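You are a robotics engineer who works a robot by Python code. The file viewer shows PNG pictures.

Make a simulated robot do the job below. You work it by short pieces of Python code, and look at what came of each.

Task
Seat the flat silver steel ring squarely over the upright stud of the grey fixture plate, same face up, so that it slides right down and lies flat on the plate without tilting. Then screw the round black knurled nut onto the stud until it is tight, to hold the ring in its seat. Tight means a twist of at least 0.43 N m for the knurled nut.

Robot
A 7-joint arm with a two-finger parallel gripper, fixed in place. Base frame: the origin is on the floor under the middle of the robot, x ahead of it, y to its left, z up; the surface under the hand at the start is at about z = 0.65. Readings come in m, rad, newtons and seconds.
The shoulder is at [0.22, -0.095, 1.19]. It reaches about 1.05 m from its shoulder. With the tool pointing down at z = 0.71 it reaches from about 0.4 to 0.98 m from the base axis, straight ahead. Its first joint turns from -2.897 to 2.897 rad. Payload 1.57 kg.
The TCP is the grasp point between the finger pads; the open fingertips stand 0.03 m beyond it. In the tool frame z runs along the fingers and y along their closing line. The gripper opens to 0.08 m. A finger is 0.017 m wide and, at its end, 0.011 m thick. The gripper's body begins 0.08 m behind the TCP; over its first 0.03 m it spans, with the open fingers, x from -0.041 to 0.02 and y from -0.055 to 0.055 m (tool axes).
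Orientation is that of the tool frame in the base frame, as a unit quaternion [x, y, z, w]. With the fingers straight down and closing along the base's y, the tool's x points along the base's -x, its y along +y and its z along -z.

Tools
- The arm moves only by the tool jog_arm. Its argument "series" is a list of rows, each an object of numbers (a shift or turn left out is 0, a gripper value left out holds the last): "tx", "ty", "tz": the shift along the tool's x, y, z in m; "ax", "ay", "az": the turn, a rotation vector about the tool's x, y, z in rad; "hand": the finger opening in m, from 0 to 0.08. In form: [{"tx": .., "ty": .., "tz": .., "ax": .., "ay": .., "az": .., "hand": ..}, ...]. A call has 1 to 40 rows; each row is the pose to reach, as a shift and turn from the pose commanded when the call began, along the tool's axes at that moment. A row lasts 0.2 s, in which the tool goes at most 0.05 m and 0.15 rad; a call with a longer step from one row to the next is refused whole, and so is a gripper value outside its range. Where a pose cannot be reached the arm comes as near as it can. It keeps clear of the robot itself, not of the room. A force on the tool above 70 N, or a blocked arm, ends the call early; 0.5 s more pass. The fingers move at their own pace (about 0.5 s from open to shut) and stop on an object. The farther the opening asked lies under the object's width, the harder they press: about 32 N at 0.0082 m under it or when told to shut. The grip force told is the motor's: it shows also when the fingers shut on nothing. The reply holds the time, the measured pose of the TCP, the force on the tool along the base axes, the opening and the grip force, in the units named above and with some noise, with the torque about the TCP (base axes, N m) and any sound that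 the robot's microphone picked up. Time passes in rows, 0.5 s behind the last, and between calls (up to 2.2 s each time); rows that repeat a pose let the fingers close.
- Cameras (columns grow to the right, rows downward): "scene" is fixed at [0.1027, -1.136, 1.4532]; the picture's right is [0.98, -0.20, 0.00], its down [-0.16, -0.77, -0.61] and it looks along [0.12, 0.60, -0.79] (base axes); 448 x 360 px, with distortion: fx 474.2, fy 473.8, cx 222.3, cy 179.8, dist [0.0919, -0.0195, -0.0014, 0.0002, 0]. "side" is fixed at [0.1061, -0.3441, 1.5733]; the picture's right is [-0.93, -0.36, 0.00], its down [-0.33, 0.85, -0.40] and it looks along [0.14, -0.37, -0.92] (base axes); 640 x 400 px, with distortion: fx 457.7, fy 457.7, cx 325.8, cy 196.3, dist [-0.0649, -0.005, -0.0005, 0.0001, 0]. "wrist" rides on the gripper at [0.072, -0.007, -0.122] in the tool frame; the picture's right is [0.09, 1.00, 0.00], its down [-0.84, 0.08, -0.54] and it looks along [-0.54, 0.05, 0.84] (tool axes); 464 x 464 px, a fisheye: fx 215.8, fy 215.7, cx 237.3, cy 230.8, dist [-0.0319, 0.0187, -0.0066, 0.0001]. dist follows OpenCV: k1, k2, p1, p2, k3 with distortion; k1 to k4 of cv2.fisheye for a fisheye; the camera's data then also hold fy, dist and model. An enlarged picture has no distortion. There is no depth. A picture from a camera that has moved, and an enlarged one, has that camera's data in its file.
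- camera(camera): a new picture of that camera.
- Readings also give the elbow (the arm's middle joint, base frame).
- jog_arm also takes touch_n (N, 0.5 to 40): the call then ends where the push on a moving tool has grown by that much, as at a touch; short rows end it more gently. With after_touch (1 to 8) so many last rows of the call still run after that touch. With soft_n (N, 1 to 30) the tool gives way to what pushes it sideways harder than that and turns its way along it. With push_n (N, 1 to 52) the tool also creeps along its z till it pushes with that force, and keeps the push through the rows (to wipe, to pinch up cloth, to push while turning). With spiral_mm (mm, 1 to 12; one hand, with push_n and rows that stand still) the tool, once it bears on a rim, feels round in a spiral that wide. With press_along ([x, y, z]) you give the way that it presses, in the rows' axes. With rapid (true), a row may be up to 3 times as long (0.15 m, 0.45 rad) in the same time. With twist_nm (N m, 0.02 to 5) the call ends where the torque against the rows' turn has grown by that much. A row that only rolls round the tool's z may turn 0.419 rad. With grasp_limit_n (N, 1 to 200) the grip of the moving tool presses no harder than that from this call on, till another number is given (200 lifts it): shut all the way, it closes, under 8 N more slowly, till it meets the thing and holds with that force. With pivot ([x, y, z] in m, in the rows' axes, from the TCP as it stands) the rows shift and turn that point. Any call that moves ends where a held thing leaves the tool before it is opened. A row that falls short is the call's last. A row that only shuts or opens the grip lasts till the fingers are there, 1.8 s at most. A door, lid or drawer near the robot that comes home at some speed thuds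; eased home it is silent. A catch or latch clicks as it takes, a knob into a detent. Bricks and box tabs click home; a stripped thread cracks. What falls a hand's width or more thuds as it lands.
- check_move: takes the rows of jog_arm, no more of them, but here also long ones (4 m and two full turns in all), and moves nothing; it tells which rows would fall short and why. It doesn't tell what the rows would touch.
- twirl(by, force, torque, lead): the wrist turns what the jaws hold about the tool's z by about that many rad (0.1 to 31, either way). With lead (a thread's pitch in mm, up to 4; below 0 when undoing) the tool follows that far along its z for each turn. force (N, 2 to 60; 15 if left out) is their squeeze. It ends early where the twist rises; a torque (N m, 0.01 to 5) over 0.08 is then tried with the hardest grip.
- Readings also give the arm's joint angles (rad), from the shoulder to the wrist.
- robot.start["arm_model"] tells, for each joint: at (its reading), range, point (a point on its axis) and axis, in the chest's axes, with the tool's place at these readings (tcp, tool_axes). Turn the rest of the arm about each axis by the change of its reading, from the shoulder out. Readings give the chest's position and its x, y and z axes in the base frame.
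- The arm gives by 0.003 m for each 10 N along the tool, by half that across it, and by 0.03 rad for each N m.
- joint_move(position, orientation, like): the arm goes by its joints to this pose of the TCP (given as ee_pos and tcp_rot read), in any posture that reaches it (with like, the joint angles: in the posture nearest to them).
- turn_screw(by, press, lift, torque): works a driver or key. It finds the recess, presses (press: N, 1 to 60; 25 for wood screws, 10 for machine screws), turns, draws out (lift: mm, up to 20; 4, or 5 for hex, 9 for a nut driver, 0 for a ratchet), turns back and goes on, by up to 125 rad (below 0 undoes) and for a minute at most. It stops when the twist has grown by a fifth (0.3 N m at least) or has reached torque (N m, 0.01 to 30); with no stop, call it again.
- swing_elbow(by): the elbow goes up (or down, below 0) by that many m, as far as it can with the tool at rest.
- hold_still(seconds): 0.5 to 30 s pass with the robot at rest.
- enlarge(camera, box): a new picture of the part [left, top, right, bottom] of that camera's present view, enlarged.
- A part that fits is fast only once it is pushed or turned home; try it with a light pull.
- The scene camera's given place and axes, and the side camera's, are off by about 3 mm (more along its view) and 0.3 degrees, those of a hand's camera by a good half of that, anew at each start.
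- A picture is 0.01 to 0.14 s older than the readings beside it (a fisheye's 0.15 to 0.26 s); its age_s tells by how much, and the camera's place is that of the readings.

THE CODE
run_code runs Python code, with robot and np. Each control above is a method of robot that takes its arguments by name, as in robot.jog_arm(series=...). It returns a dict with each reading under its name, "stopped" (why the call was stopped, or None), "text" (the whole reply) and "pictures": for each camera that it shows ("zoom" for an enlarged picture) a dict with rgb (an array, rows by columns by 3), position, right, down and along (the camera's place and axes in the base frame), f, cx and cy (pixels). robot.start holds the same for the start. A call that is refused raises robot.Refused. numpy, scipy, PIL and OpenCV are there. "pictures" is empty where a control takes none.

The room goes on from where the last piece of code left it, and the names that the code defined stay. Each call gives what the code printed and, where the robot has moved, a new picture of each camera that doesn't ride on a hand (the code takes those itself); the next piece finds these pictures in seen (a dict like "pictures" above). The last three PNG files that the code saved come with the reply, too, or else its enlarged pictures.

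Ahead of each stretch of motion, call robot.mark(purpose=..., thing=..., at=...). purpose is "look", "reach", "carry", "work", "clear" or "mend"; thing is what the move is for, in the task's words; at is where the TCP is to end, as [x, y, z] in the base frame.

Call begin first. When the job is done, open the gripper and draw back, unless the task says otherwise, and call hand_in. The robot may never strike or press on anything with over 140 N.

Request:
begin()

```text
The code runs in /workdir/runs/start0.
t: 0.0
ee_pos: [0.3769, -0.5026, 0.9221]
tcp_rot: [-0.001, 1.0, 0.0, 0.001]
wrist_force: [0.4, -0.2, 0.3]
torque: [0.02, -0.01, 0.0]
opening: 0.0799
grasp_force: 0.1
joint angles: [1.185, 0.656, -0.024, 2.225, -0.019, 0.3, -1.335]
elbow: [0.3312, -0.3707, 1.512]
chest position: [0.2205, -0.0023, 1.1899]
chest axes: [[1.0, 0.0004, -0.0008], [-0.0004, 1.0, 0.0016], [0.0008, -0.0016, 1.0]]
at 0 s; pictures: scene, side
```

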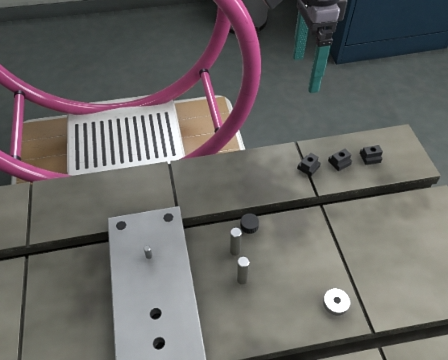

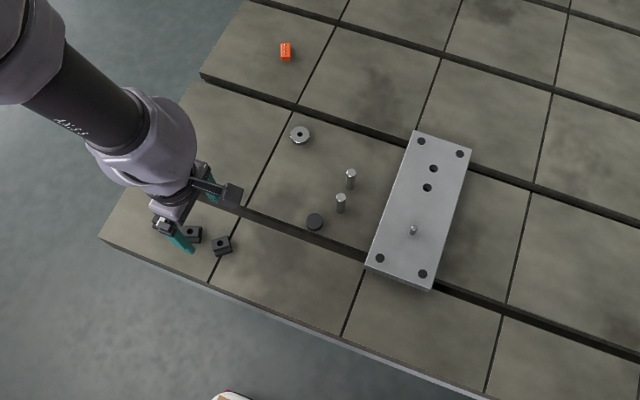

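```python
from PIL import Image
import cv2
print(robot.start.keys())
print(robot.start['arm_model'])
for k,p in robot.start['pictures'].items():
    print(k,{a:b for a,b in p.items() if a!='rgb'})
def save(p,name):
    Image.fromarray(np.asarray(p['rgb']).astype(np.uint8)).save(name)
z1=robot.enlarge(camera='scene',box=[100,190,370,360]); 
print(z1['text']); 
p=z1['pictures']['zoom'];print({a:b for a,b in p.items() if a!='rgb'},p['rgb'].shape)
save(p,'a.png')
z2=robot.enlarge(camera='side',box=[270,110,480,300]); save(z2['pictures']['zoom'],'b.png')
w=robot.camera(camera='wrist'); p=w['pictures']['wrist'];print({a:b for a,b in p.items() if a!='rgb'},p['rgb'].shape); save(p,'c.png')
```

```text
dict_keys(['stopped', 'text', 't', 'ee_pos', 'tcp_rot', 'wrist_force', 'torque', 'opening', 'grasp_force', 'joint angles', 'elbow', 'chest position', 'chest axes', 'pictures', 'arm_model'])
{'at': [1.18455, 0.65642, -0.02374, 2.22512, -0.0185, 0.30072, -1.33465], 'range': [[-2.86234, 2.86234], [-1.46608, 2.05949], [-2.56563, 2.56563], [0.03491, 2.56563], [-2.86234, 2.86234], [-2.86234, 2.86234], [-3.00197, 3.00197]], 'point': [[-0.0008, -0.0934, -0.1492], [-0.0009, -0.0931, 0.0008], [0.029, -0.1666, 0.1042], [0.11, -0.3684, 0.3209], [0.1341, -0.4353, 0.2123], [0.1551, -0.5, -0.0408], [0.1552, -0.5001, -0.1108]], 'axis': [[0.0008, -0.0016, -1.0], [0.9263, 0.3768, 0.0001], [0.2293, -0.564, 0.7933], [0.9331, 0.3592, -0.0143], [0.0801, -0.2468, -0.9658], [0.8424, 0.202, -0.4996], [0.0012, -0.002, -1.0]], 'slides': [False, False, False, False, False, False, False], 'tcp': [0.1554, -0.5004, -0.2658], 'tool_axes': [[-1.0, -0.0004, -0.0012], [-0.0004, 1.0, -0.002], [0.0012, -0.002, -1.0]]}
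scene {'position': array([ 0.1027, -1.136 ,  1.4532]), 'right': array([ 0.9802, -0.1979,  0.    ]), 'down': array([-0.1563, -0.7743, -0.6132]), 'along': array([ 0.1213,  0.6011, -0.7899]), 'f': 474.2, 'cx': 222.3, 'cy': 179.8, 'fy': 473.8, 'dist': array([ 0.0919, -0.0195, -0.0014,  0.0002,  0.    ]), 'model': 'radial', 'age_s': 0.085}
wrist {'position': array([ 0.3045, -0.5103,  1.0432]), 'right': array([-0.0919,  0.9958,  0.0016]), 'down': array([0.8378, 0.0764, 0.5405]), 'along': array([ 0.5381,  0.051 , -0.8413]), 'f': 215.8, 'cx': 237.3, 'cy': 230.8, 'fy': 215.7, 'dist': array([-0.0319,  0.0187, -0.0066,  0.0001]), 'model': 'fisheye', 'age_s': 0.223}
side {'position': array([ 0.1061, -0.3441,  1.5733]), 'right': array([-0.9324, -0.3613,  0.    ]), 'down': array([-0.3313,  0.8549, -0.3992]), 'along': array([ 0.1442, -0.3722, -0.9169]), 'f': 457.7, 'cx': 325.8, 'cy': 196.3, 'fy': 457.7, 'dist': array([-0.0649, -0.005 , -0.0005,  0.0001,  0.    ]), 'model': 'radial', 'age_s': 0.08}
1.67 times; it has an f, cx and cy of its own
{'position': array([ 0.1027, -1.136 ,  1.4532]), 'right': array([ 0.9802, -0.1979,  0.    ]), 'down': array([-0.1563, -0.7743, -0.6132]), 'along': array([ 0.1213,  0.6011, -0.7899]), 'f': 792.6, 'cx': 203.2, 'cy': 58.3, 'age_s': 0.085} (358, 448, 3)
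{'position': array([ 0.3045, -0.5103,  1.0432]), 'right': array([-0.0919,  0.9958,  0.0016]), 'down': array([0.8378, 0.0764, 0.5405]), 'along': array([ 0.5381,  0.051 , -0.8413]), 'f': 215.8, 'cx': 237.3, 'cy': 230.8, 'fy': 215.7, 'dist': array([-0.0319,  0.0187, -0.0066,  0.0001]), 'model': 'fisheye', 'age_s': 0.223} (464, 464, 3)
at 0 s; pictures: a.png, b.png, c.png
```

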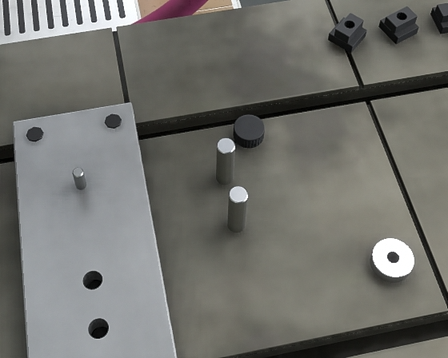

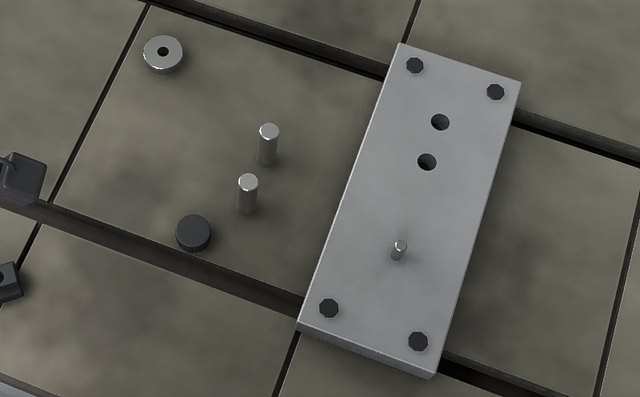

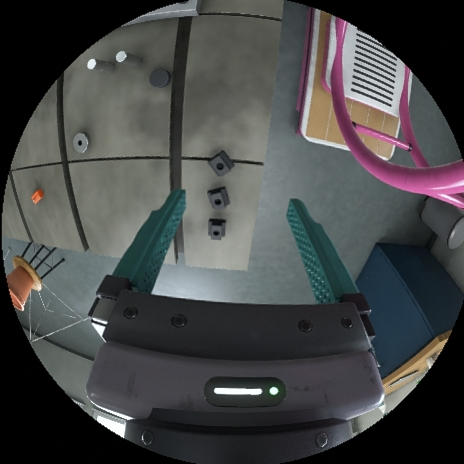

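```python
Z={}
def zoom(cam,c,h,key):
    w=h
    r=robot.enlarge(camera=cam,box=[c[0]-w,c[1]-h,c[0]+w,c[1]+h])
    p=r['pictures']['zoom']; Z[key]=p
    return p
def mont(keys,name,scale=1):
    ims=[np.asarray(Z[k]['rgb']).astype(np.uint8) for k in keys]
    H=max(i.shape[0] for i in ims)
    ims=[np.pad(i,((0,H-i.shape[0]),(0,0),(0,0))) for i in ims]
    im=np.hstack(ims)
    if scale!=1: im=cv2.resize(im,None,fx=scale,fy=scale,interpolation=cv2.INTER_CUBIC)
    Image.fromarray(im).save(name)
zoom('scene',(337,300),25,'ring_sc');zoom('side',(300,135),25,'ring_si')
zoom('scene',(249,224),25,'nut_sc');zoom('side',(314,222),25,'nut_si')
zoom('scene',(148,253),25,'stud_sc');zoom('side',(413,230),25,'stud_si')
for k in Z: print(k,Z[k]['rgb'].shape,{a:b for a,b in Z[k].items() if a!='rgb'})
mont(['ring_sc','ring_si'],'a.png');mont(['nut_sc','nut_si'],'b.png');mont(['stud_sc','stud_si'],'c.png')
```

```text
ring_sc (358, 448, 3) {'position': array([ 0.1027, -1.136 ,  1.4532]), 'right': array([ 0.9802, -0.1979,  0.    ]), 'down': array([-0.1563, -0.7743, -0.6132]), 'along': array([ 0.1213,  0.6011, -0.7899]), 'f': 3431.8, 'cx': -597.5, 'cy': -683.3, 'age_s': 0.085}
ring_si (397, 640, 3) {'position': array([ 0.1061, -0.3441,  1.5733]), 'right': array([-0.9324, -0.3613,  0.    ]), 'down': array([-0.3313,  0.8549, -0.3992]), 'along': array([ 0.1442, -0.3722, -0.9169]), 'f': 3611.0, 'cx': 523.8, 'cy': 682.9, 'age_s': 0.08}
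nut_sc (358, 448, 3) {'position': array([ 0.1027, -1.136 ,  1.4532]), 'right': array([ 0.9802, -0.1979,  0.    ]), 'down': array([-0.1563, -0.7743, -0.6132]), 'along': array([ 0.1213,  0.6011, -0.7899]), 'f': 3404.3, 'cx': 32.6, 'cy': -138.2, 'age_s': 0.085}
nut_si (397, 640, 3) {'position': array([ 0.1061, -0.3441,  1.5733]), 'right': array([-0.9324, -0.3613,  0.    ]), 'down': array([-0.3313,  0.8549, -0.3992]), 'along': array([ 0.1442, -0.3722, -0.9169]), 'f': 3629.9, 'cx': 413.7, 'cy': -5.6, 'age_s': 0.08}
stud_sc (358, 448, 3) {'position': array([ 0.1027, -1.136 ,  1.4532]), 'right': array([ 0.9802, -0.1979,  0.    ]), 'down': array([-0.1563, -0.7743, -0.6132]), 'along': array([ 0.1213,  0.6011, -0.7899]), 'f': 3409.8, 'cx': 756.1, 'cy': -345.9, 'age_s': 0.085}
stud_si (397, 640, 3) {'position': array([ 0.1061, -0.3441,  1.5733]), 'right': array([-0.9324, -0.3613,  0.    ]), 'down': array([-0.3313,  0.8549, -0.3992]), 'along': array([ 0.1442, -0.3722, -0.9169]), 'f': 3604.6, 'cx': -369.5, 'cy': -68.4, 'age_s': 0.08}
at 0 s; pictures: a.png, b.png, c.png
```

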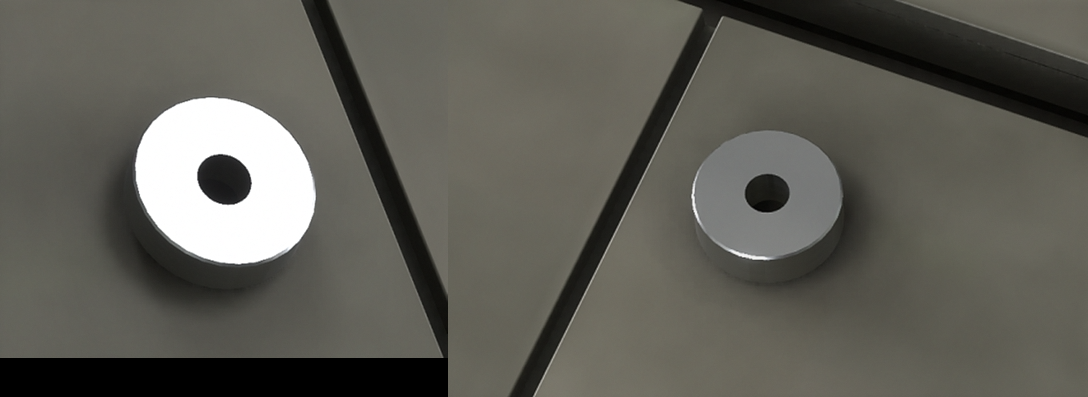

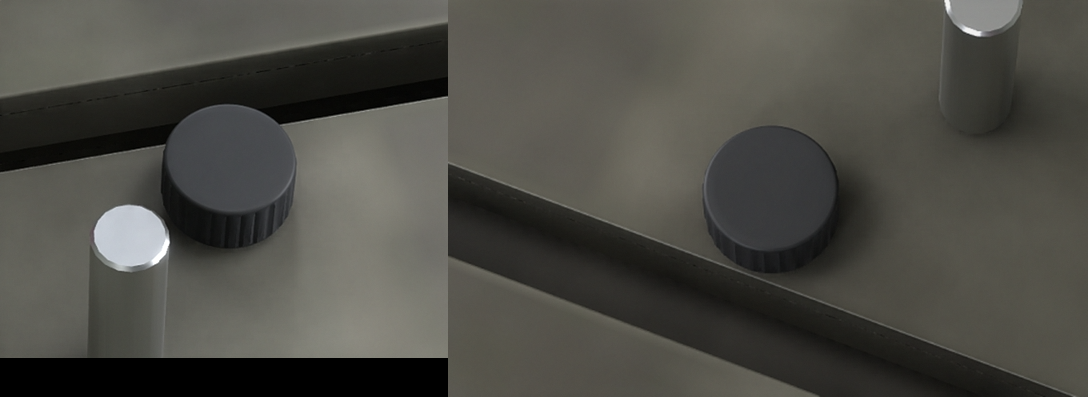

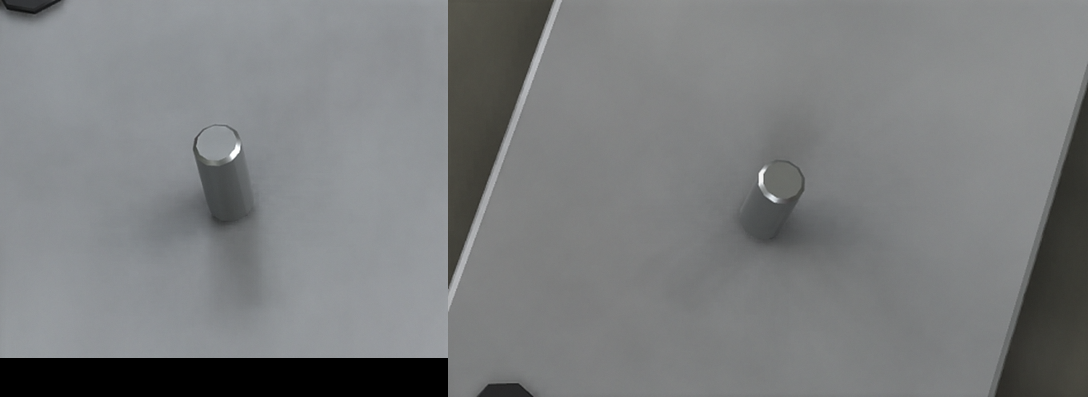

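```python
from scipy.spatial.transform import Rotation as Rot
def ray(p,u,v):
    fy=p.get('fy',p['f'])
    if 'dist' in p:
        K=np.array([[p['f'],0,p['cx']],[0,fy,p['cy']],[0,0,1.]])
        pt=np.array([[[u,v]]],float)
        if p['model']=='fisheye': x,y=cv2.fisheye.undistortPoints(pt,K,np.array(p['dist'],float))[0,0]
        else: x,y=cv2.undistortPoints(pt,K,np.array(p['dist'],float))[0,0]
    else: x,y=(u-p['cx'])/p['f'],(v-p['cy'])/fy
    d=x*np.array(p['right'])+y*np.array(p['down'])+np.array(p['along'])
    return np.array(p['position'],float),d/np.linalg.norm(d)
def tri(*rays):
    A=np.zeros((3,3));b=np.zeros(3)
    for o,d in rays:
        M=np.eye(3)-np.outer(d,d);A+=M;b+=M@o
    x=np.linalg.solve(A,b)
    return x,[round(float(np.linalg.norm(np.cross(x-o,d))),4) for o,d in rays]
def onz(p,u,v,z):
    o,d=ray(p,u,v);return o+d*(z-o[2])/d[2]
def proj(p,X):
    X=np.atleast_2d(X)-np.array(p['position'])
    c=np.stack([X@p['right'],X@p['down'],X@p['along']],1)
    fy=p.get('fy',p['f'])
    if 'dist' in p:
        K=np.array([[p['f'],0,p['cx']],[0,fy,p['cy']],[0,0,1.]])
        if p['model']=='fisheye': return cv2.fisheye.projectPoints(c[None].astype(float),np.zeros(3),np.zeros(3),K,np.array(p['dist'],float))[0][0]
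        return cv2.projectPoints(c,np.zeros(3),np.zeros(3),K,np.array(p['dist'],float))[0][:,0]
    return np.stack([p['f']*c[:,0]/c[:,2]+p['cx'],fy*c[:,1]/c[:,2]+p['cy']],1)
np.set_printoptions(precision=4,suppress=True)
ring,e=tri(ray(Z['ring_sc'],224.5,179.5),ray(Z['ring_si'],767-448,193));print('ring',ring,e)
nut,e=tri(ray(Z['nut_sc'],230,158),ray(Z['nut_si'],771-448,188));print('nut',nut,e)
stud,e=tri(ray(Z['stud_sc'],217.5,143),ray(Z['stud_si'],781.5-448,179.5));print('stud',stud,e)
sb,e=tri(ray(Z['stud_sc'],231,203),ray(Z['stud_si'],763-448,221));print('studbase',sb,e)
for k,c,w in (('ring_sc',ring,181),('ring_si',ring,151),('nut_sc',nut,134),('nut_si',nut,135),('stud_sc',stud,48),('stud_si',stud,46),('ring_sc',ring,54),('ring_si',ring,45)):
    p=Z[k];print(k,w*((c-p['position'])@p['along'])/p['f'])
pw=robot.start['pictures']['wrist']
print(proj(pw,[ring,nut,stud]))
```

```text
ring [ 0.3638 -0.8367  0.6658] [0.003, 0.003]
nut [ 0.2531 -0.6505  0.6689] [0.0026, 0.0026]
stud [ 0.0531 -0.6948  0.7104] [0.0022, 0.0022]
studbase [ 0.0525 -0.6946  0.6796] [0.0024, 0.0024]
ring_sc 0.04396297181912669
ring_si 0.04401657578599578
nut_sc 0.03659023687082781
nut_si 0.03586816438038555
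stud_sc 0.01190790820082025
stud_si 0.011664562213630558
ring_sc 0.013116024741617908
ring_si 0.013117522585230528
[[ 79.0857 145.1776]
 [157.52    80.0625]
 [138.9363 -16.0302]]
at 0 s; pictures: none, as the robot has not moved
```

```python
zoom('wrist',(80,143),30,'ring_w');zoom('wrist',(159,78),30,'nut_w');zoom('wrist',(112,62),35,'pins_w');zoom('wrist',(219,196),50,'tn_w')
zoom('scene',(341,160),45,'tn_sc');zoom('side',(195,235),40,'tn_si')
zoom('scene',(240,255),35,'pins_sc');zoom('side',(346,190),30,'pins_si')
mont(['ring_w','nut_w','pins_w'],'a.png');mont(['tn_w','tn_sc','tn_si'],'b.png');mont(['pins_sc','pins_si'],'c.png')
for k in ['ring_w','nut_w','pins_w','tn_w']: print(k,Z[k]['rgb'].shape,{a:b for a,b in Z[k].items() if a!='rgb'})
```

```text
ring_w (464, 464, 3) {'position': array([ 0.3045, -0.5103,  1.0432]), 'right': array([-0.0919,  0.9958,  0.0016]), 'down': array([0.8378, 0.0764, 0.5405]), 'along': array([ 0.5381,  0.051 , -0.8413]), 'f': 604.3, 'cx': 886.5, 'cy': 606.8, 'age_s': 0.223}
nut_w (464, 464, 3) {'position': array([ 0.3045, -0.5103,  1.0432]), 'right': array([-0.0919,  0.9958,  0.0016]), 'down': array([0.8378, 0.0764, 0.5405]), 'along': array([ 0.5381,  0.051 , -0.8413]), 'f': 669.3, 'cx': 587.4, 'cy': 906.4, 'age_s': 0.223}
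pins_w (464, 464, 3) {'position': array([ 0.3045, -0.5103,  1.0432]), 'right': array([-0.0919,  0.9958,  0.0016]), 'down': array([0.8378, 0.0764, 0.5405]), 'along': array([ 0.5381,  0.051 , -0.8413]), 'f': 287.4, 'cx': 616.2, 'cy': 616.2, 'age_s': 0.223}
tn_w (464, 464, 3) {'position': array([ 0.3045, -0.5103,  1.0432]), 'right': array([-0.0919,  0.9958,  0.0016]), 'down': array([0.8378, 0.0764, 0.5405]), 'along': array([ 0.5381,  0.051 , -0.8413]), 'f': 914.9, 'cx': 319.8, 'cy': 396.8, 'age_s': 0.223}
at 0 s; pictures: a.png, b.png, c.png
```

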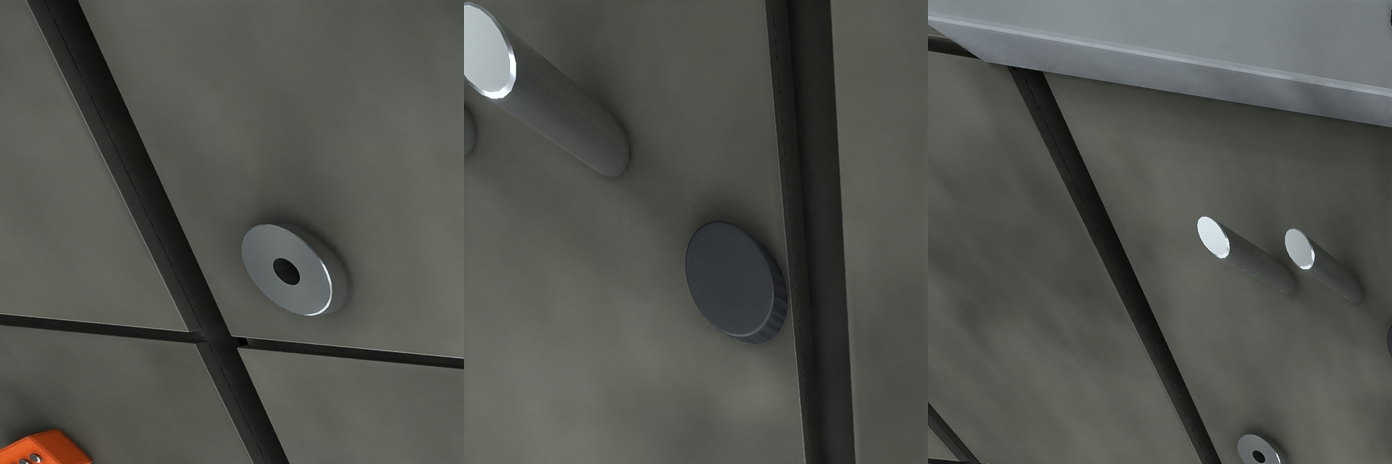

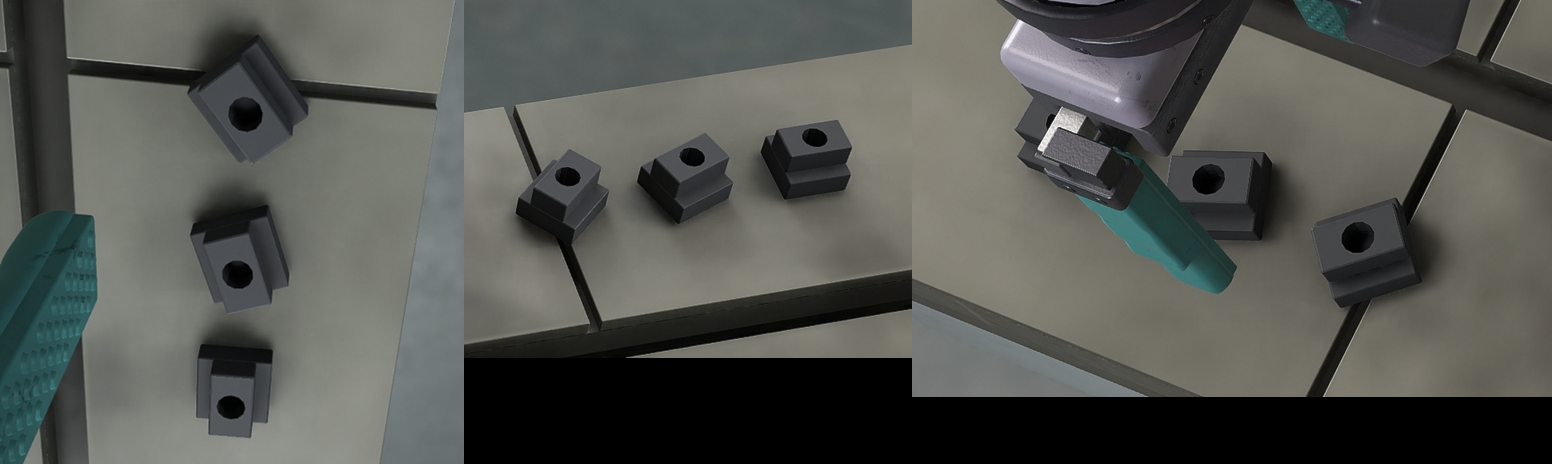

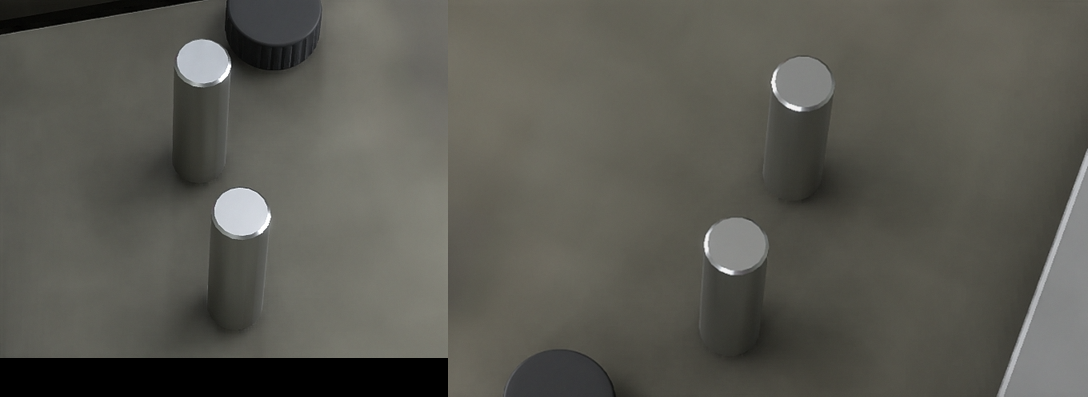

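```python
from scipy.optimize import least_squares
R0=Rot.from_quat(robot.start['tcp_rot']); P0=np.array(robot.start['ee_pos'])
for k in Z: Z[k]['cam']={'sc':'scene','si':'side','w':'wrist'}[k.split('_')[-1]]
OBS=[('ring','ring_sc',224.5,179.5),('ring','ring_si',767-448,193),('ring','ring_w',286.5,271),
('nut','nut_sc',230,158),('nut','nut_si',771-448,188),('nut','nut_w',729.5-464,278.5),
('stud','stud_sc',217.5,143),('stud','stud_si',781.5-448,179.5),
('pinA','pins_sc',203.5,61),('pinA','pins_si',736-448,243.5),('pinA','pins_w',1299-928,247.5),
('pinB','pins_sc',241,210.5),('pinB','pins_si',802.5-448,80.5),('pinB','pins_w',1212.5-928,236),
('t1','tn_w',245.5,114),('t1','tn_sc',567.5-464,176),('t1','tn_si',1357.5-912,237),
('t2','tn_w',237,274.5),('t2','tn_sc',692-464,156.5),('t2','tn_si',1208-912,179),
('t3','tn_w',230.7,407),('t3','tn_sc',814.5-464,137)]
CAMS=['scene','side','wrist']
def corr(p,c):
    # c: 6 numbers in camera axes
    A=np.stack([p['right'],p['down'],p['along']],1)
    U,_,Vt=np.linalg.svd(A);A=U@Vt
    q=dict(p);q['position']=np.array(p['position'])+A@c[:3]
    B=A@Rot.from_rotvec(c[3:]).as_matrix()
    q['right'],q['down'],q['along']=B.T
    return q
def bundle(extra=None,verbose=True):
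    names=sorted({o[0] for o in OBS})
    x0=np.concatenate([np.zeros(18)]+[tri(*[ray(Z[k],u,v) for n_,k,u,v in OBS if n_==n])[0] for n in names])
    sig=np.concatenate([[.002,.002,.004,.0035,.0035,.0035]]*2+[[.0012,.0012,.002,.002,.002,.002]])
    def res(x):
        C={c:x[6*i:6*i+6] for i,c in enumerate(CAMS)}
        X={n:x[18+3*i:21+3*i] for i,n in enumerate(names)}
        r=[x[:18]/sig]
        for n,k,u,v in OBS:
            q=corr(Z[k],C[Z[k]['cam']])
            o,d=ray(q,u,v)
            r.append(np.cross(X[n]-o,d)/(0.0003 if Z[k]['cam']!='wrist' else 0.0005))
        if extra: r.append(extra(C,X))
        return np.concatenate(r)
    s=least_squares(res,x0,x_scale=1e-3)
    cov=np.linalg.inv(s.jac.T@s.jac);sd=np.sqrt(np.diag(cov))
    C={c:s.x[6*i:6*i+6] for i,c in enumerate(CAMS)}
    X={n:s.x[18+3*i:21+3*i] for i,n in enumerate(names)}
    if verbose:
        print('cost',s.cost,'max',np.abs(s.fun).max())
        for c in CAMS:print(c,C[c])
        for i,n in enumerate(names):print(n,X[n],sd[18+3*i:21+3*i])
    return C,X
C,X=bundle()
```

```text
cost 4.699612310861514 max 1.1307350946386803
scene [-0.0023  0.0007  0.0018  0.0001 -0.0037  0.0038]
side [ 0.0002  0.001   0.0005 -0.0002  0.0004 -0.0027]
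wrist [-0.0004  0.0011  0.0003 -0.0007  0.0003 -0.001 ]
nut [ 0.2496 -0.6495  0.6685] [0.0014 0.0014 0.0029]
pinA [ 0.2099 -0.6994  0.7209] [0.0013 0.0014 0.0026]
pinB [ 0.2098 -0.7591  0.7212] [0.0014 0.0015 0.0026]
ring [ 0.3604 -0.8355  0.6645] [0.0016 0.0018 0.003 ]
stud [ 0.0501 -0.6941  0.7112] [0.0015 0.0015 0.0026]
t1 [ 0.4095 -0.53    0.6789] [0.0017 0.0013 0.0031]
t2 [ 0.4795 -0.5301  0.6785] [0.002  0.0013 0.0032]
t3 [ 0.5492 -0.5302  0.6783] [0.0023 0.0014 0.0033]
at 0 s; pictures: none, as the robot has not moved
```

```python
LAST=robot.start
def pose(r=None):
    r=r or LAST
    return np.array(r['ee_pos'],float),Rot.from_quat(r['tcp_rot'])
RDOWN=Rot.from_quat([0,1,0,0])
def Ryaw(deg): return Rot.from_euler('z',deg,degrees=True)*RDOWN
def row(P,R,Pt,Rt,hand=None):
    t=R.inv().apply(np.array(Pt)-P);a=(R.inv()*Rt).as_rotvec()
    d=dict(tx=float(t[0]),ty=float(t[1]),tz=float(t[2]),ax=float(a[0]),ay=float(a[1]),az=float(a[2]))
    if hand is not None:d['hand']=float(hand)
    return d
P,R=pose()
for yaw in (0,-45,-90):
    r=robot.check_move(series=[row(P,R,[.36,-.835,.75],Ryaw(yaw)),row(P,R,[.36,-.835,.682],Ryaw(yaw)),row(P,R,[.36,-.835,.78],Ryaw(yaw)),row(P,R,[.05,-.695,.78],Ryaw(yaw)),row(P,R,[.05,-.695,.712],Ryaw(yaw)),row(P,R,[.25,-.65,.78],Ryaw(yaw)),row(P,R,[.25,-.65,.683],Ryaw(yaw))])
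    print(yaw,r['text'])
zoom('scene',(315,50),50,'hand_sc');mont(['hand_sc'],'a.png',2)
zoom('wrist',(237,240),110,'hand_w');mont(['hand_w'],'b.png',2)
```

```text
0 every row is in reach
-45 every row is in reach
-90 every row is in reach
at 0 s; pictures: scene, side, a.png, b.png
```

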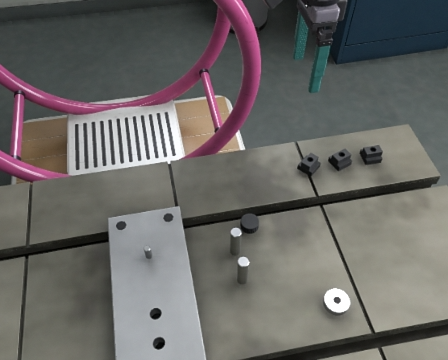

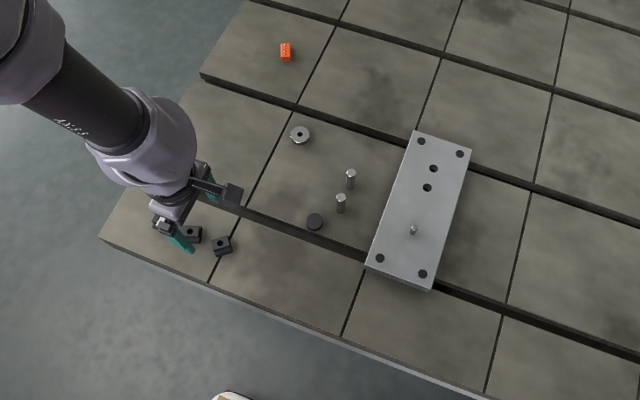

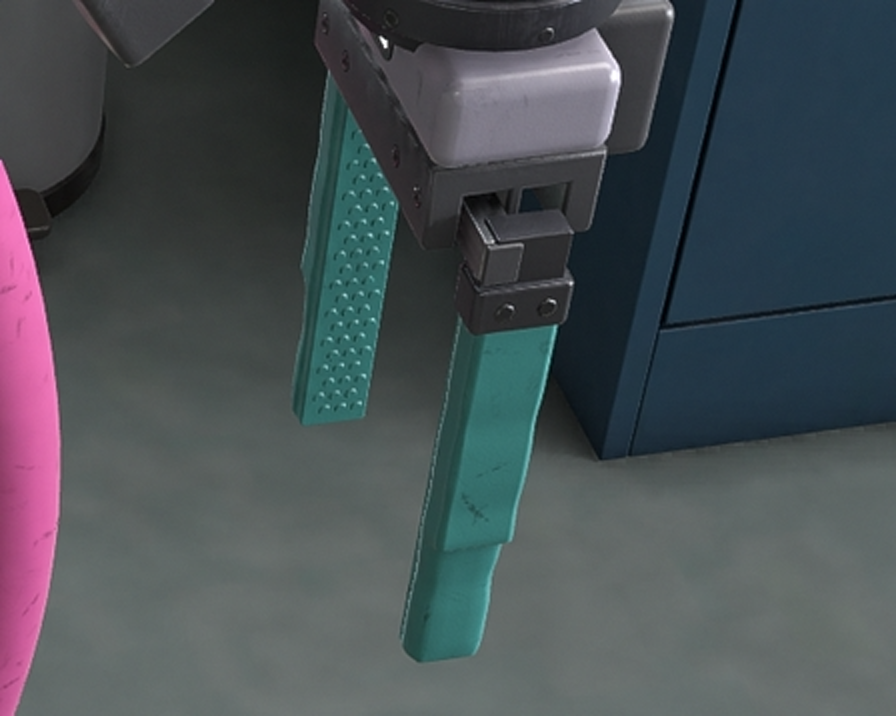

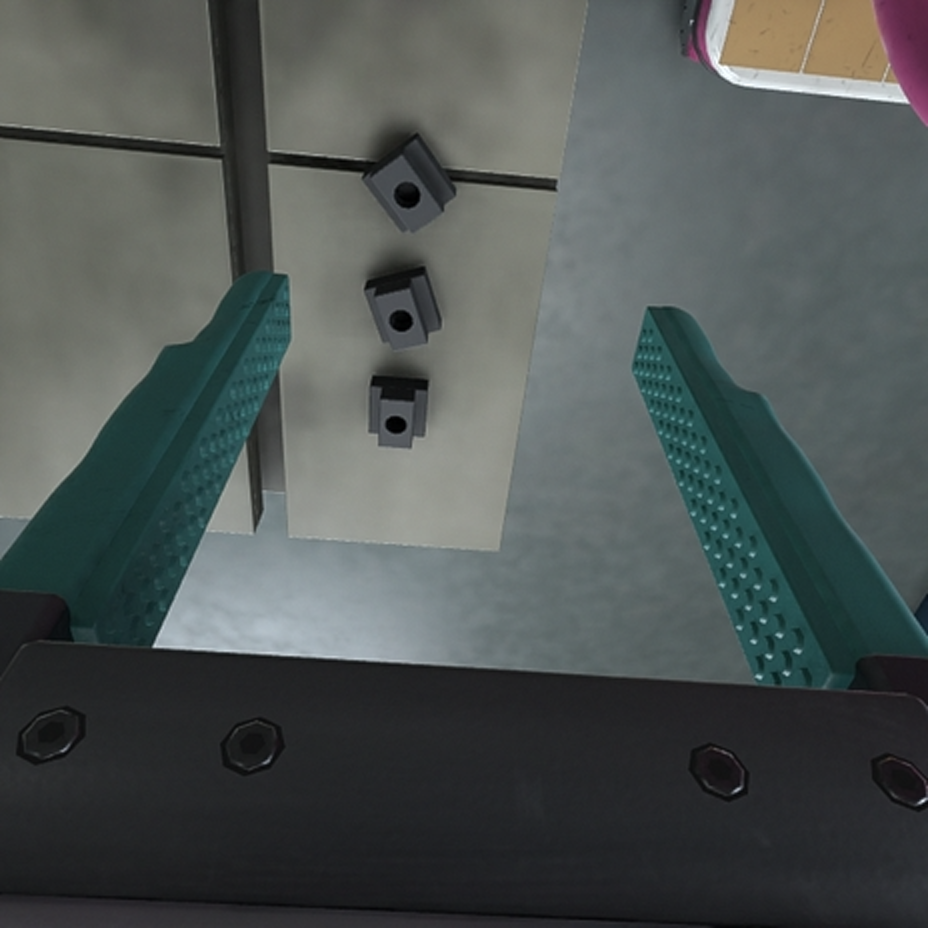

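```python
def tips(r,):
    P,R=pose(r);h=r['opening']/2
    return np.array([P+R.apply([sx*.0085,sy*h,.03]) for sy in(-1,1) for sx in (1,-1)])
print(proj(Z['hand_w'],tips(robot.start))*2, proj(corr(Z['hand_w'],C['wrist']),tips(robot.start))*2)
print(proj(Z['hand_sc'],tips(robot.start))*2, proj(corr(Z['hand_sc'],C['scene']),tips(robot.start))*2)
from scipy.interpolate import BSpline
def path_rows(ctrl,Rt=None,hand=None,v=0.04,w=0.13,nmin=3,handspan=(0,1)):
    # smooth curve from the present pose along control points, eased in and out
    P,R=pose();Rt=Rt if Rt is not None else R
    pts=np.array([P]+[np.array(c,float) for c in ctrl]);k=min(2,len(pts)-1);m=len(pts)
    kn=np.r_[[0]*k,np.linspace(0,1,m-k+1),[1]*k]
    c=BSpline(kn,pts,k)(np.linspace(0,1,600));L=np.r_[0,np.cumsum(np.linalg.norm(np.diff(c,axis=0),axis=1))]
    rv=(R.inv()*Rt).as_rotvec()
    n=int(max(nmin,np.ceil(1.5*L[-1]/v),np.ceil(1.5*np.linalg.norm(rv)/w)))
    assert n<=40
    rows=[]
    for i in range(1,n+1):
        t=i/n;s=3*t*t-2*t**3
        p=np.array([np.interp(s*L[-1],L,c[:,j]) for j in range(3)])
        rows.append(row(P,R,p,R*Rot.from_rotvec(rv*s),hand if (hand is not None and t>=handspan[0]) else None))
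    return rows
def show(r):
    P,R=pose(r);z=R.apply([0,0,1]);x=R.apply([1,0,0])
    print('t',r['t'],'P',P,'z',z,'yaw',round(np.degrees(np.arctan2(-x[1],-x[0])),1),'F',r['wrist_force'],'T',r['torque'],'open',r['opening'],'g',r['grasp_force'],'stop',r['stopped'],'q',r['joint angles'])
def jog(rows,**k):
    global LAST
    LAST=robot.jog_arm(series=rows,**k);show(LAST);return LAST
def zat(cam,Xp,h,key):
    p=robot.camera(camera=cam)['pictures'][cam]
    u,v=proj(p,Xp)[0]
    q=zoom(cam,(int(round(u)),int(round(v))),h,key);q['cam']=cam;return q
robot.mark(purpose='reach',thing='flat silver steel ring',at=[0.360,-0.8355,0.683])
r=jog(path_rows([[.36,-.8355,.84],[.36,-.8355,.725]],Ryaw(-90),hand=0.064,v=0.045,w=0.14))
zat('wrist',X['ring']+[0,0,.015],65,'ring_w1');zat('scene',X['ring']+[0,0,.02],45,'ring_sc1');zat('side',X['ring']+[0,0,.02],35,'ring_si1')
mont(['ring_w1'],'a.png',2);mont(['ring_sc1'],'b.png',2);save(robot.camera(camera='wrist')['pictures']['wrist'],'c.png')
```

```text
[[293.7476 279.5558]
 [296.5171 347.4   ]
 [645.8694 308.9855]
 [630.017  373.7148]] [[295.1677 273.8734]
 [297.8042 342.138 ]
 [647.9163 303.8712]
 [631.849  368.9623]]
[[374.7225 639.8587]
 [442.2257 630.2671]
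 [279.6498 432.7079]
 [343.7012 424.1209]] [[396.0594 633.2141]
 [463.7352 623.3019]
 [299.3089 426.2156]
 [363.5068 417.3143]]
t 4.4 P [ 0.3584 -0.836   0.7263] z [-0.0071 -0.0014 -1.    ] yaw -89.8 F [-0.2, 0.2, 0.4] T [0.0, -0.05, -0.01] open 0.0641 g 0.0 stop None q [1.232, 1.539, -0.412, 0.785, 0.253, 1.042, -0.312]
at 4 s; pictures: scene, side, a.png, b.png, c.png
```

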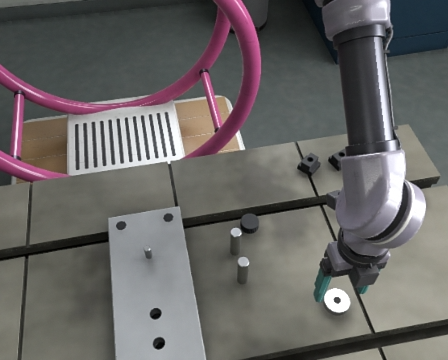

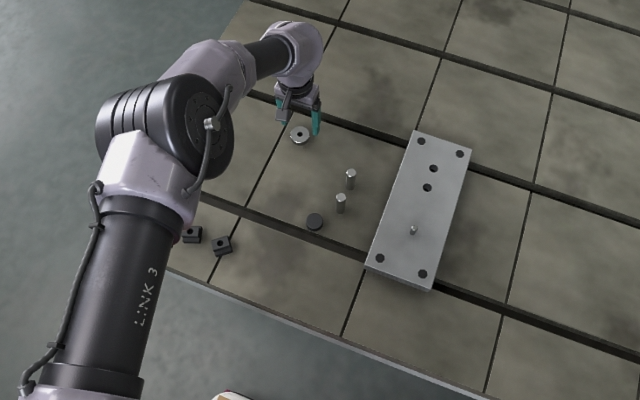

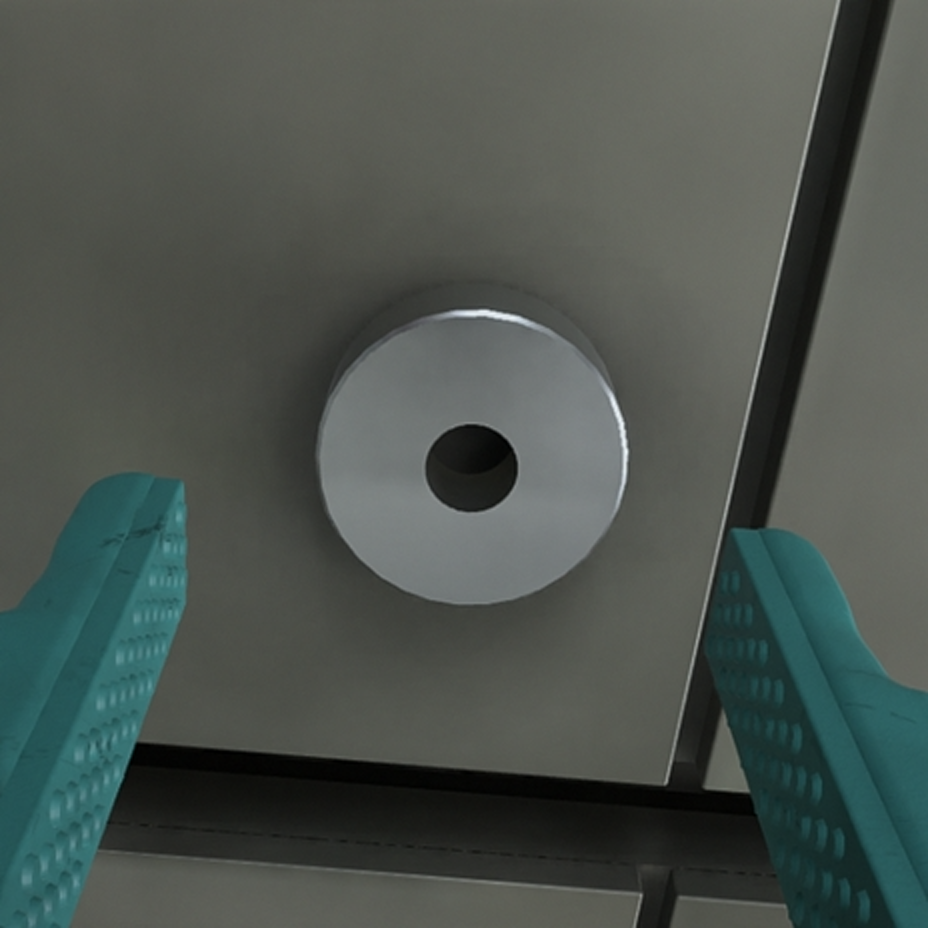

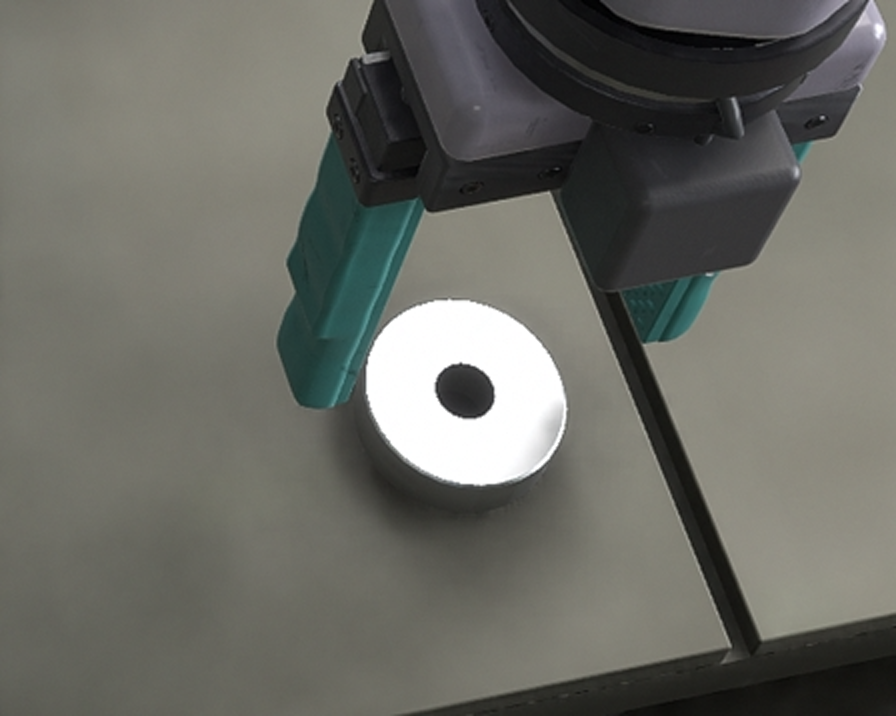

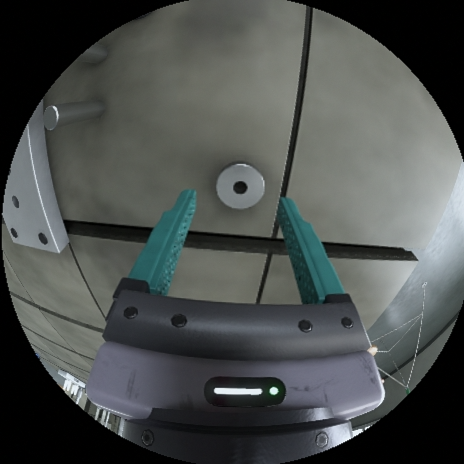

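```python
rr=robot.camera(camera='wrist');show(rr) if 'ee_pos' in rr else print(rr['text'])
OBS.append(('ring','ring_w1',471.7/2-.25,468/2-.25))
S1=LAST
print(proj(corr(Z['ring_w1'],C['wrist']),tips(S1))*2, proj(corr(Z['ring_sc1'],C['scene']),tips(S1))*2)
TIPS=[(robot.start,'hand_w',(288,275),(648,307)),(S1,'ring_w1',(182,479),(732,529))]
def extra(C,X):
    r=[]
    for st,k,a,b in TIPS:
        q=corr(Z[k],C['wrist']);P,R=pose(st);n=R.apply([0,0,1]);pts=[]
        for u,v in (a,b):
            o,d=ray(q,u/2-.25,v/2-.25);pts.append(R.inv().apply(o+d*((P+.03*n-o)@n)/(d@n)-P))
        m=np.mean(pts,0);r+=[(m[0]-.0085)/.0008,m[1]/.0002]
    r.append((X['ring'][2]-0.664)/.002)
    return np.array(r)
C,X=bundle(extra)
q=corr(Z['ring_w1'],C['wrist'])
for z in (.662,.664,.666): print(onz(q,471.7/2,468/2,z), np.linalg.norm(onz(q,316/2,458/2,z)-onz(q,629/2,458/2,z)))
# thickness from the far wall of the hole
top=onz(q,471/2,512/2,X['ring'][2])
for h in (.012,.013,.014,.015,.016): print(h,proj(q,top-[0,0,h])*2)
```

```text
taken
[[180.429  455.8854]
 [182.2832 585.0118]
 [714.3299 503.5043]
 [687.8301 627.6747]] [[325.4023 325.106 ]
 [351.6973 399.2922]
 [611.1165 269.0705]
 [640.7839 341.8058]]
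cost 43.221021136826906 max 5.954136548666517
scene [-0.002   0.0011 -0.0009 -0.0018 -0.0041  0.0023]
side [ 0.0006  0.0014 -0.001   0.0008  0.0006 -0.0045]
wrist [-0.0005 -0.0002  0.0006 -0.0019 -0.     -0.0036]
nut [ 0.2494 -0.6509  0.6665] [0.0005 0.0005 0.0016]
pinA [ 0.2096 -0.7009  0.7192] [0.0005 0.0006 0.0015]
pinB [ 0.2096 -0.7609  0.7196] [0.0005 0.0007 0.0014]
ring [ 0.361  -0.8374  0.6628] [0.0005 0.0008 0.0016]
stud [ 0.0492 -0.696   0.7095] [0.0008 0.0007 0.0016]
t1 [ 0.4097 -0.5306  0.6766] [0.0007 0.0005 0.0018]
t2 [ 0.48   -0.5306  0.6762] [0.0009 0.0005 0.0018]
t3 [ 0.5501 -0.5306  0.676 ] [0.0012 0.0006 0.002 ]
[ 0.3618 -0.8382  0.662 ] 0.045157412234270077
[ 0.3617 -0.8374  0.664 ] 0.04467370648188825
[ 0.3616 -0.8366  0.666 ] 0.04419000072950637
0.012 [[470.7326 480.7808]]
0.013 [[470.7115 478.314 ]]
0.014 [[470.6906 475.8667]]
0.015 [[470.6698 473.4388]]
0.016 [[470.6491 471.03  ]]
at 4 s; pictures: none, as the robot has not moved
```

```python
def camA(p):
    A=np.stack([p['right'],p['down'],p['along']],1);U,_,Vt=np.linalg.svd(A);return Rot.from_matrix(U@Vt)
pw=robot.start['pictures']['wrist']
M_R=R0.inv()*camA(pw);M_t=R0.inv().apply(pw['position']-P0);print(M_t,M_R.as_matrix().T)
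def tcp_of(p):
    R=camA(p)*M_R.inv();return p['position']-R.apply(M_t),R
print(S1['text'])
print(S1['pictures'].keys())
for p in [Z['ring_w'],Z['hand_w'],Z['ring_w1']]+[S1['pictures'][k] for k in S1['pictures'] if k=='wrist']+[robot.camera(camera='wrist')['pictures']['wrist'] for i in range(3)]:
    P,R=tcp_of(p);print(P,R.apply([0,0,1]),R.apply([1,0,0]),p['age_s'])
zat('wrist',X['ring']+[0,0,.015],65,'ring_w2');mont(['ring_w2'],'a.png',2)
print([(Z[k]['f'],Z[k]['cx'],Z[k]['cy']) for k in('ring_w1','ring_w2')])
```

```text
[ 0.0722 -0.0076 -0.1212] [[ 0.0899  0.996  -0.0018]
 [-0.8391  0.0748 -0.5389]
 [-0.5365  0.0499  0.8424]]
t: 4.4
ee_pos: [0.3584, -0.836, 0.7263]
tcp_rot: [0.706, 0.708, -0.003, -0.002]
wrist_force: [-0.2, 0.2, 0.4]
torque: [0.0, -0.05, -0.01]
opening: 0.0641
grasp_force: 0.0
joint angles: [1.232, 1.539, -0.412, 0.785, 0.253, 1.042, -0.312]
elbow: [0.3503, -0.5103, 1.1648]
joints allow a turn about the tool's z of: [3.665, -2.967]
chest position: [0.221, -0.0013, 1.1903]
chest axes: [[1.0, 0.0, -0.0007], [0.0, 1.0, 0.0022], [0.0007, -0.0022, 1.0]]
dict_keys([])
[ 0.3769 -0.5026  0.9221] [ 0.002  0.    -1.   ] [-1.    -0.002 -0.002] 0.223
[ 0.3769 -0.5026  0.9221] [ 0.002  0.    -1.   ] [-1.    -0.002 -0.002] 0.223
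[ 0.3607 -0.8376  0.7284] [-0.0084 -0.0053 -1.    ] [-0.0059  1.     -0.0053] 0.239
[ 0.3607 -0.8376  0.7284] [-0.0084 -0.0053 -1.    ] [-0.0059  1.     -0.0053] 0.239
[ 0.3607 -0.8376  0.7284] [-0.0084 -0.0053 -1.    ] [-0.0059  1.     -0.0053] 0.239
[ 0.3607 -0.8376  0.7284] [-0.0084 -0.0053 -1.    ] [-0.0059  1.     -0.0053] 0.239
[(678.9, 225.4, 371.2), (680.2, 225.4, 367.4)]
at 4 s; pictures: a.png
```

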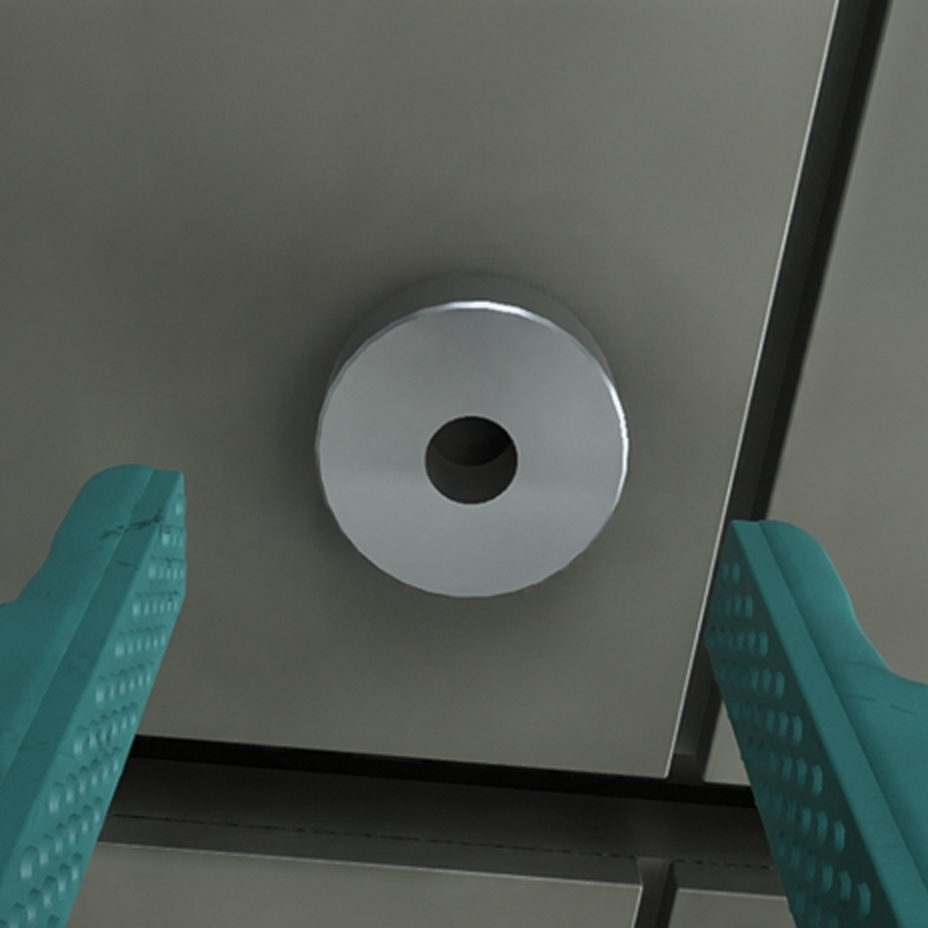

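```python
MS=[(robot.start,pw),(S1,Z['ring_w1'])]
def remount():
    global M_R,M_t
    ts=[pose(s)[1].inv().apply(p['position']-pose(s)[0]) for s,p in MS]
    Rs=Rot.concatenate([pose(s)[1].inv()*camA(p) for s,p in MS])
    M_R=Rs.mean();print(np.array(ts),(Rs*M_R.inv()).as_rotvec())
    M_t=np.array([.072,-.007,-.122])
remount()
TIPS=[('hand_w',(288,275),(648,307)),('ring_w1',(182,479),(732,529))]
def tipxy(k,a,b,C):
    q=corr(Z[k],C['wrist']);P,R=tcp_of(Z[k]);n=R.apply([0,0,1]);pts=[]
    for u,v in (a,b):
        o,d=ray(q,u/2-.25,v/2-.25);pts.append(R.inv().apply(o+d*((P+.03*n-o)@n)/(d@n)-P))
    return np.array(pts)
def extra(C,X):
    r=[]
    for k,a,b in TIPS:
        m=tipxy(k,a,b,C).mean(0);r+=[(m[0]-.0085)/.0008,m[1]/.0002]
    r.append((X['ring'][2]-0.665)/.002)
    return np.array(r)
C,X=bundle(extra)
for t in TIPS: print(tipxy(*t,C))
P,R=tcp_of(Z['ring_w1']);print(P,R.apply([0,0,1]),R.inv().apply(X['ring']-P))
q=corr(Z['ring_w1'],C['wrist'])
for z in (.662,.664,.666): print(onz(q,471.7/2,468/2,z), np.linalg.norm(onz(q,316/2,458/2,z)-onz(q,629/2,458/2,z)))
tp=np.array([P+R.apply([sx*.0085,sy*.032,.03]) for sy in(-1,1) for sx in (1,-1)])
def overlay(k,pts,name,s=2):
    q=corr(Z[k],C[Z[k]['cam']]);im=cv2.resize(np.asarray(Z[k]['rgb']).astype(np.uint8),None,fx=s,fy=s,interpolation=cv2.INTER_CUBIC)
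    for u,v in proj(q,pts): cv2.circle(im,(int(round((u+.5)*s-.5)),int(round((v+.5)*s-.5))),2,(255,0,0),-1)
    Image.fromarray(im).save(name)
for k,n in (('ring_w1','a.png'),('ring_sc1','b.png'),('ring_si1','c.png')): overlay(k,np.vstack([tp,X['ring']]),n)
```

```text
[[ 0.0722 -0.0076 -0.1212]
 [ 0.071  -0.0054 -0.1231]] [[-0.0007  0.0019  0.0015]
 [ 0.0007 -0.0019 -0.0015]]
cost 11.391595568772411 max 2.177888956095577
scene [-0.002   0.0009 -0.0017 -0.0016 -0.0041  0.0017]
side [ 0.0006  0.0015 -0.0022  0.0011  0.0004 -0.0048]
wrist [ 0.      0.0002  0.0002 -0.0022 -0.0004 -0.0044]
nut [ 0.2496 -0.6508  0.6667] [0.0005 0.0005 0.0016]
pinA [ 0.2098 -0.7009  0.7195] [0.0005 0.0006 0.0014]
pinB [ 0.2099 -0.7609  0.7199] [0.0005 0.0007 0.0014]
ring [ 0.3614 -0.8375  0.6632] [0.0005 0.0008 0.0016]
stud [ 0.0492 -0.696   0.7097] [0.0008 0.0007 0.0016]
t1 [ 0.41   -0.5303  0.677 ] [0.0007 0.0005 0.0018]
t2 [ 0.4803 -0.5303  0.6766] [0.0009 0.0005 0.0018]
t3 [ 0.5505 -0.5301  0.6763] [0.0012 0.0006 0.002 ]
[[ 0.0079 -0.0411  0.03  ]
 [ 0.0079  0.0409  0.03  ]]
[[ 0.0081 -0.0332  0.03  ]
 [ 0.008   0.0329  0.03  ]]
[ 0.3601 -0.8372  0.7275] [-0.0077 -0.0034 -1.    ] [-0.0001  0.0018  0.0643]
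[ 0.3623 -0.8386  0.662 ] 0.0452959004547
[ 0.3622 -0.8378  0.664 ] 0.04481214493093761
[ 0.3621 -0.837   0.666 ] 0.04432838940717529
at 4 s; pictures: a.png, b.png, c.png
```

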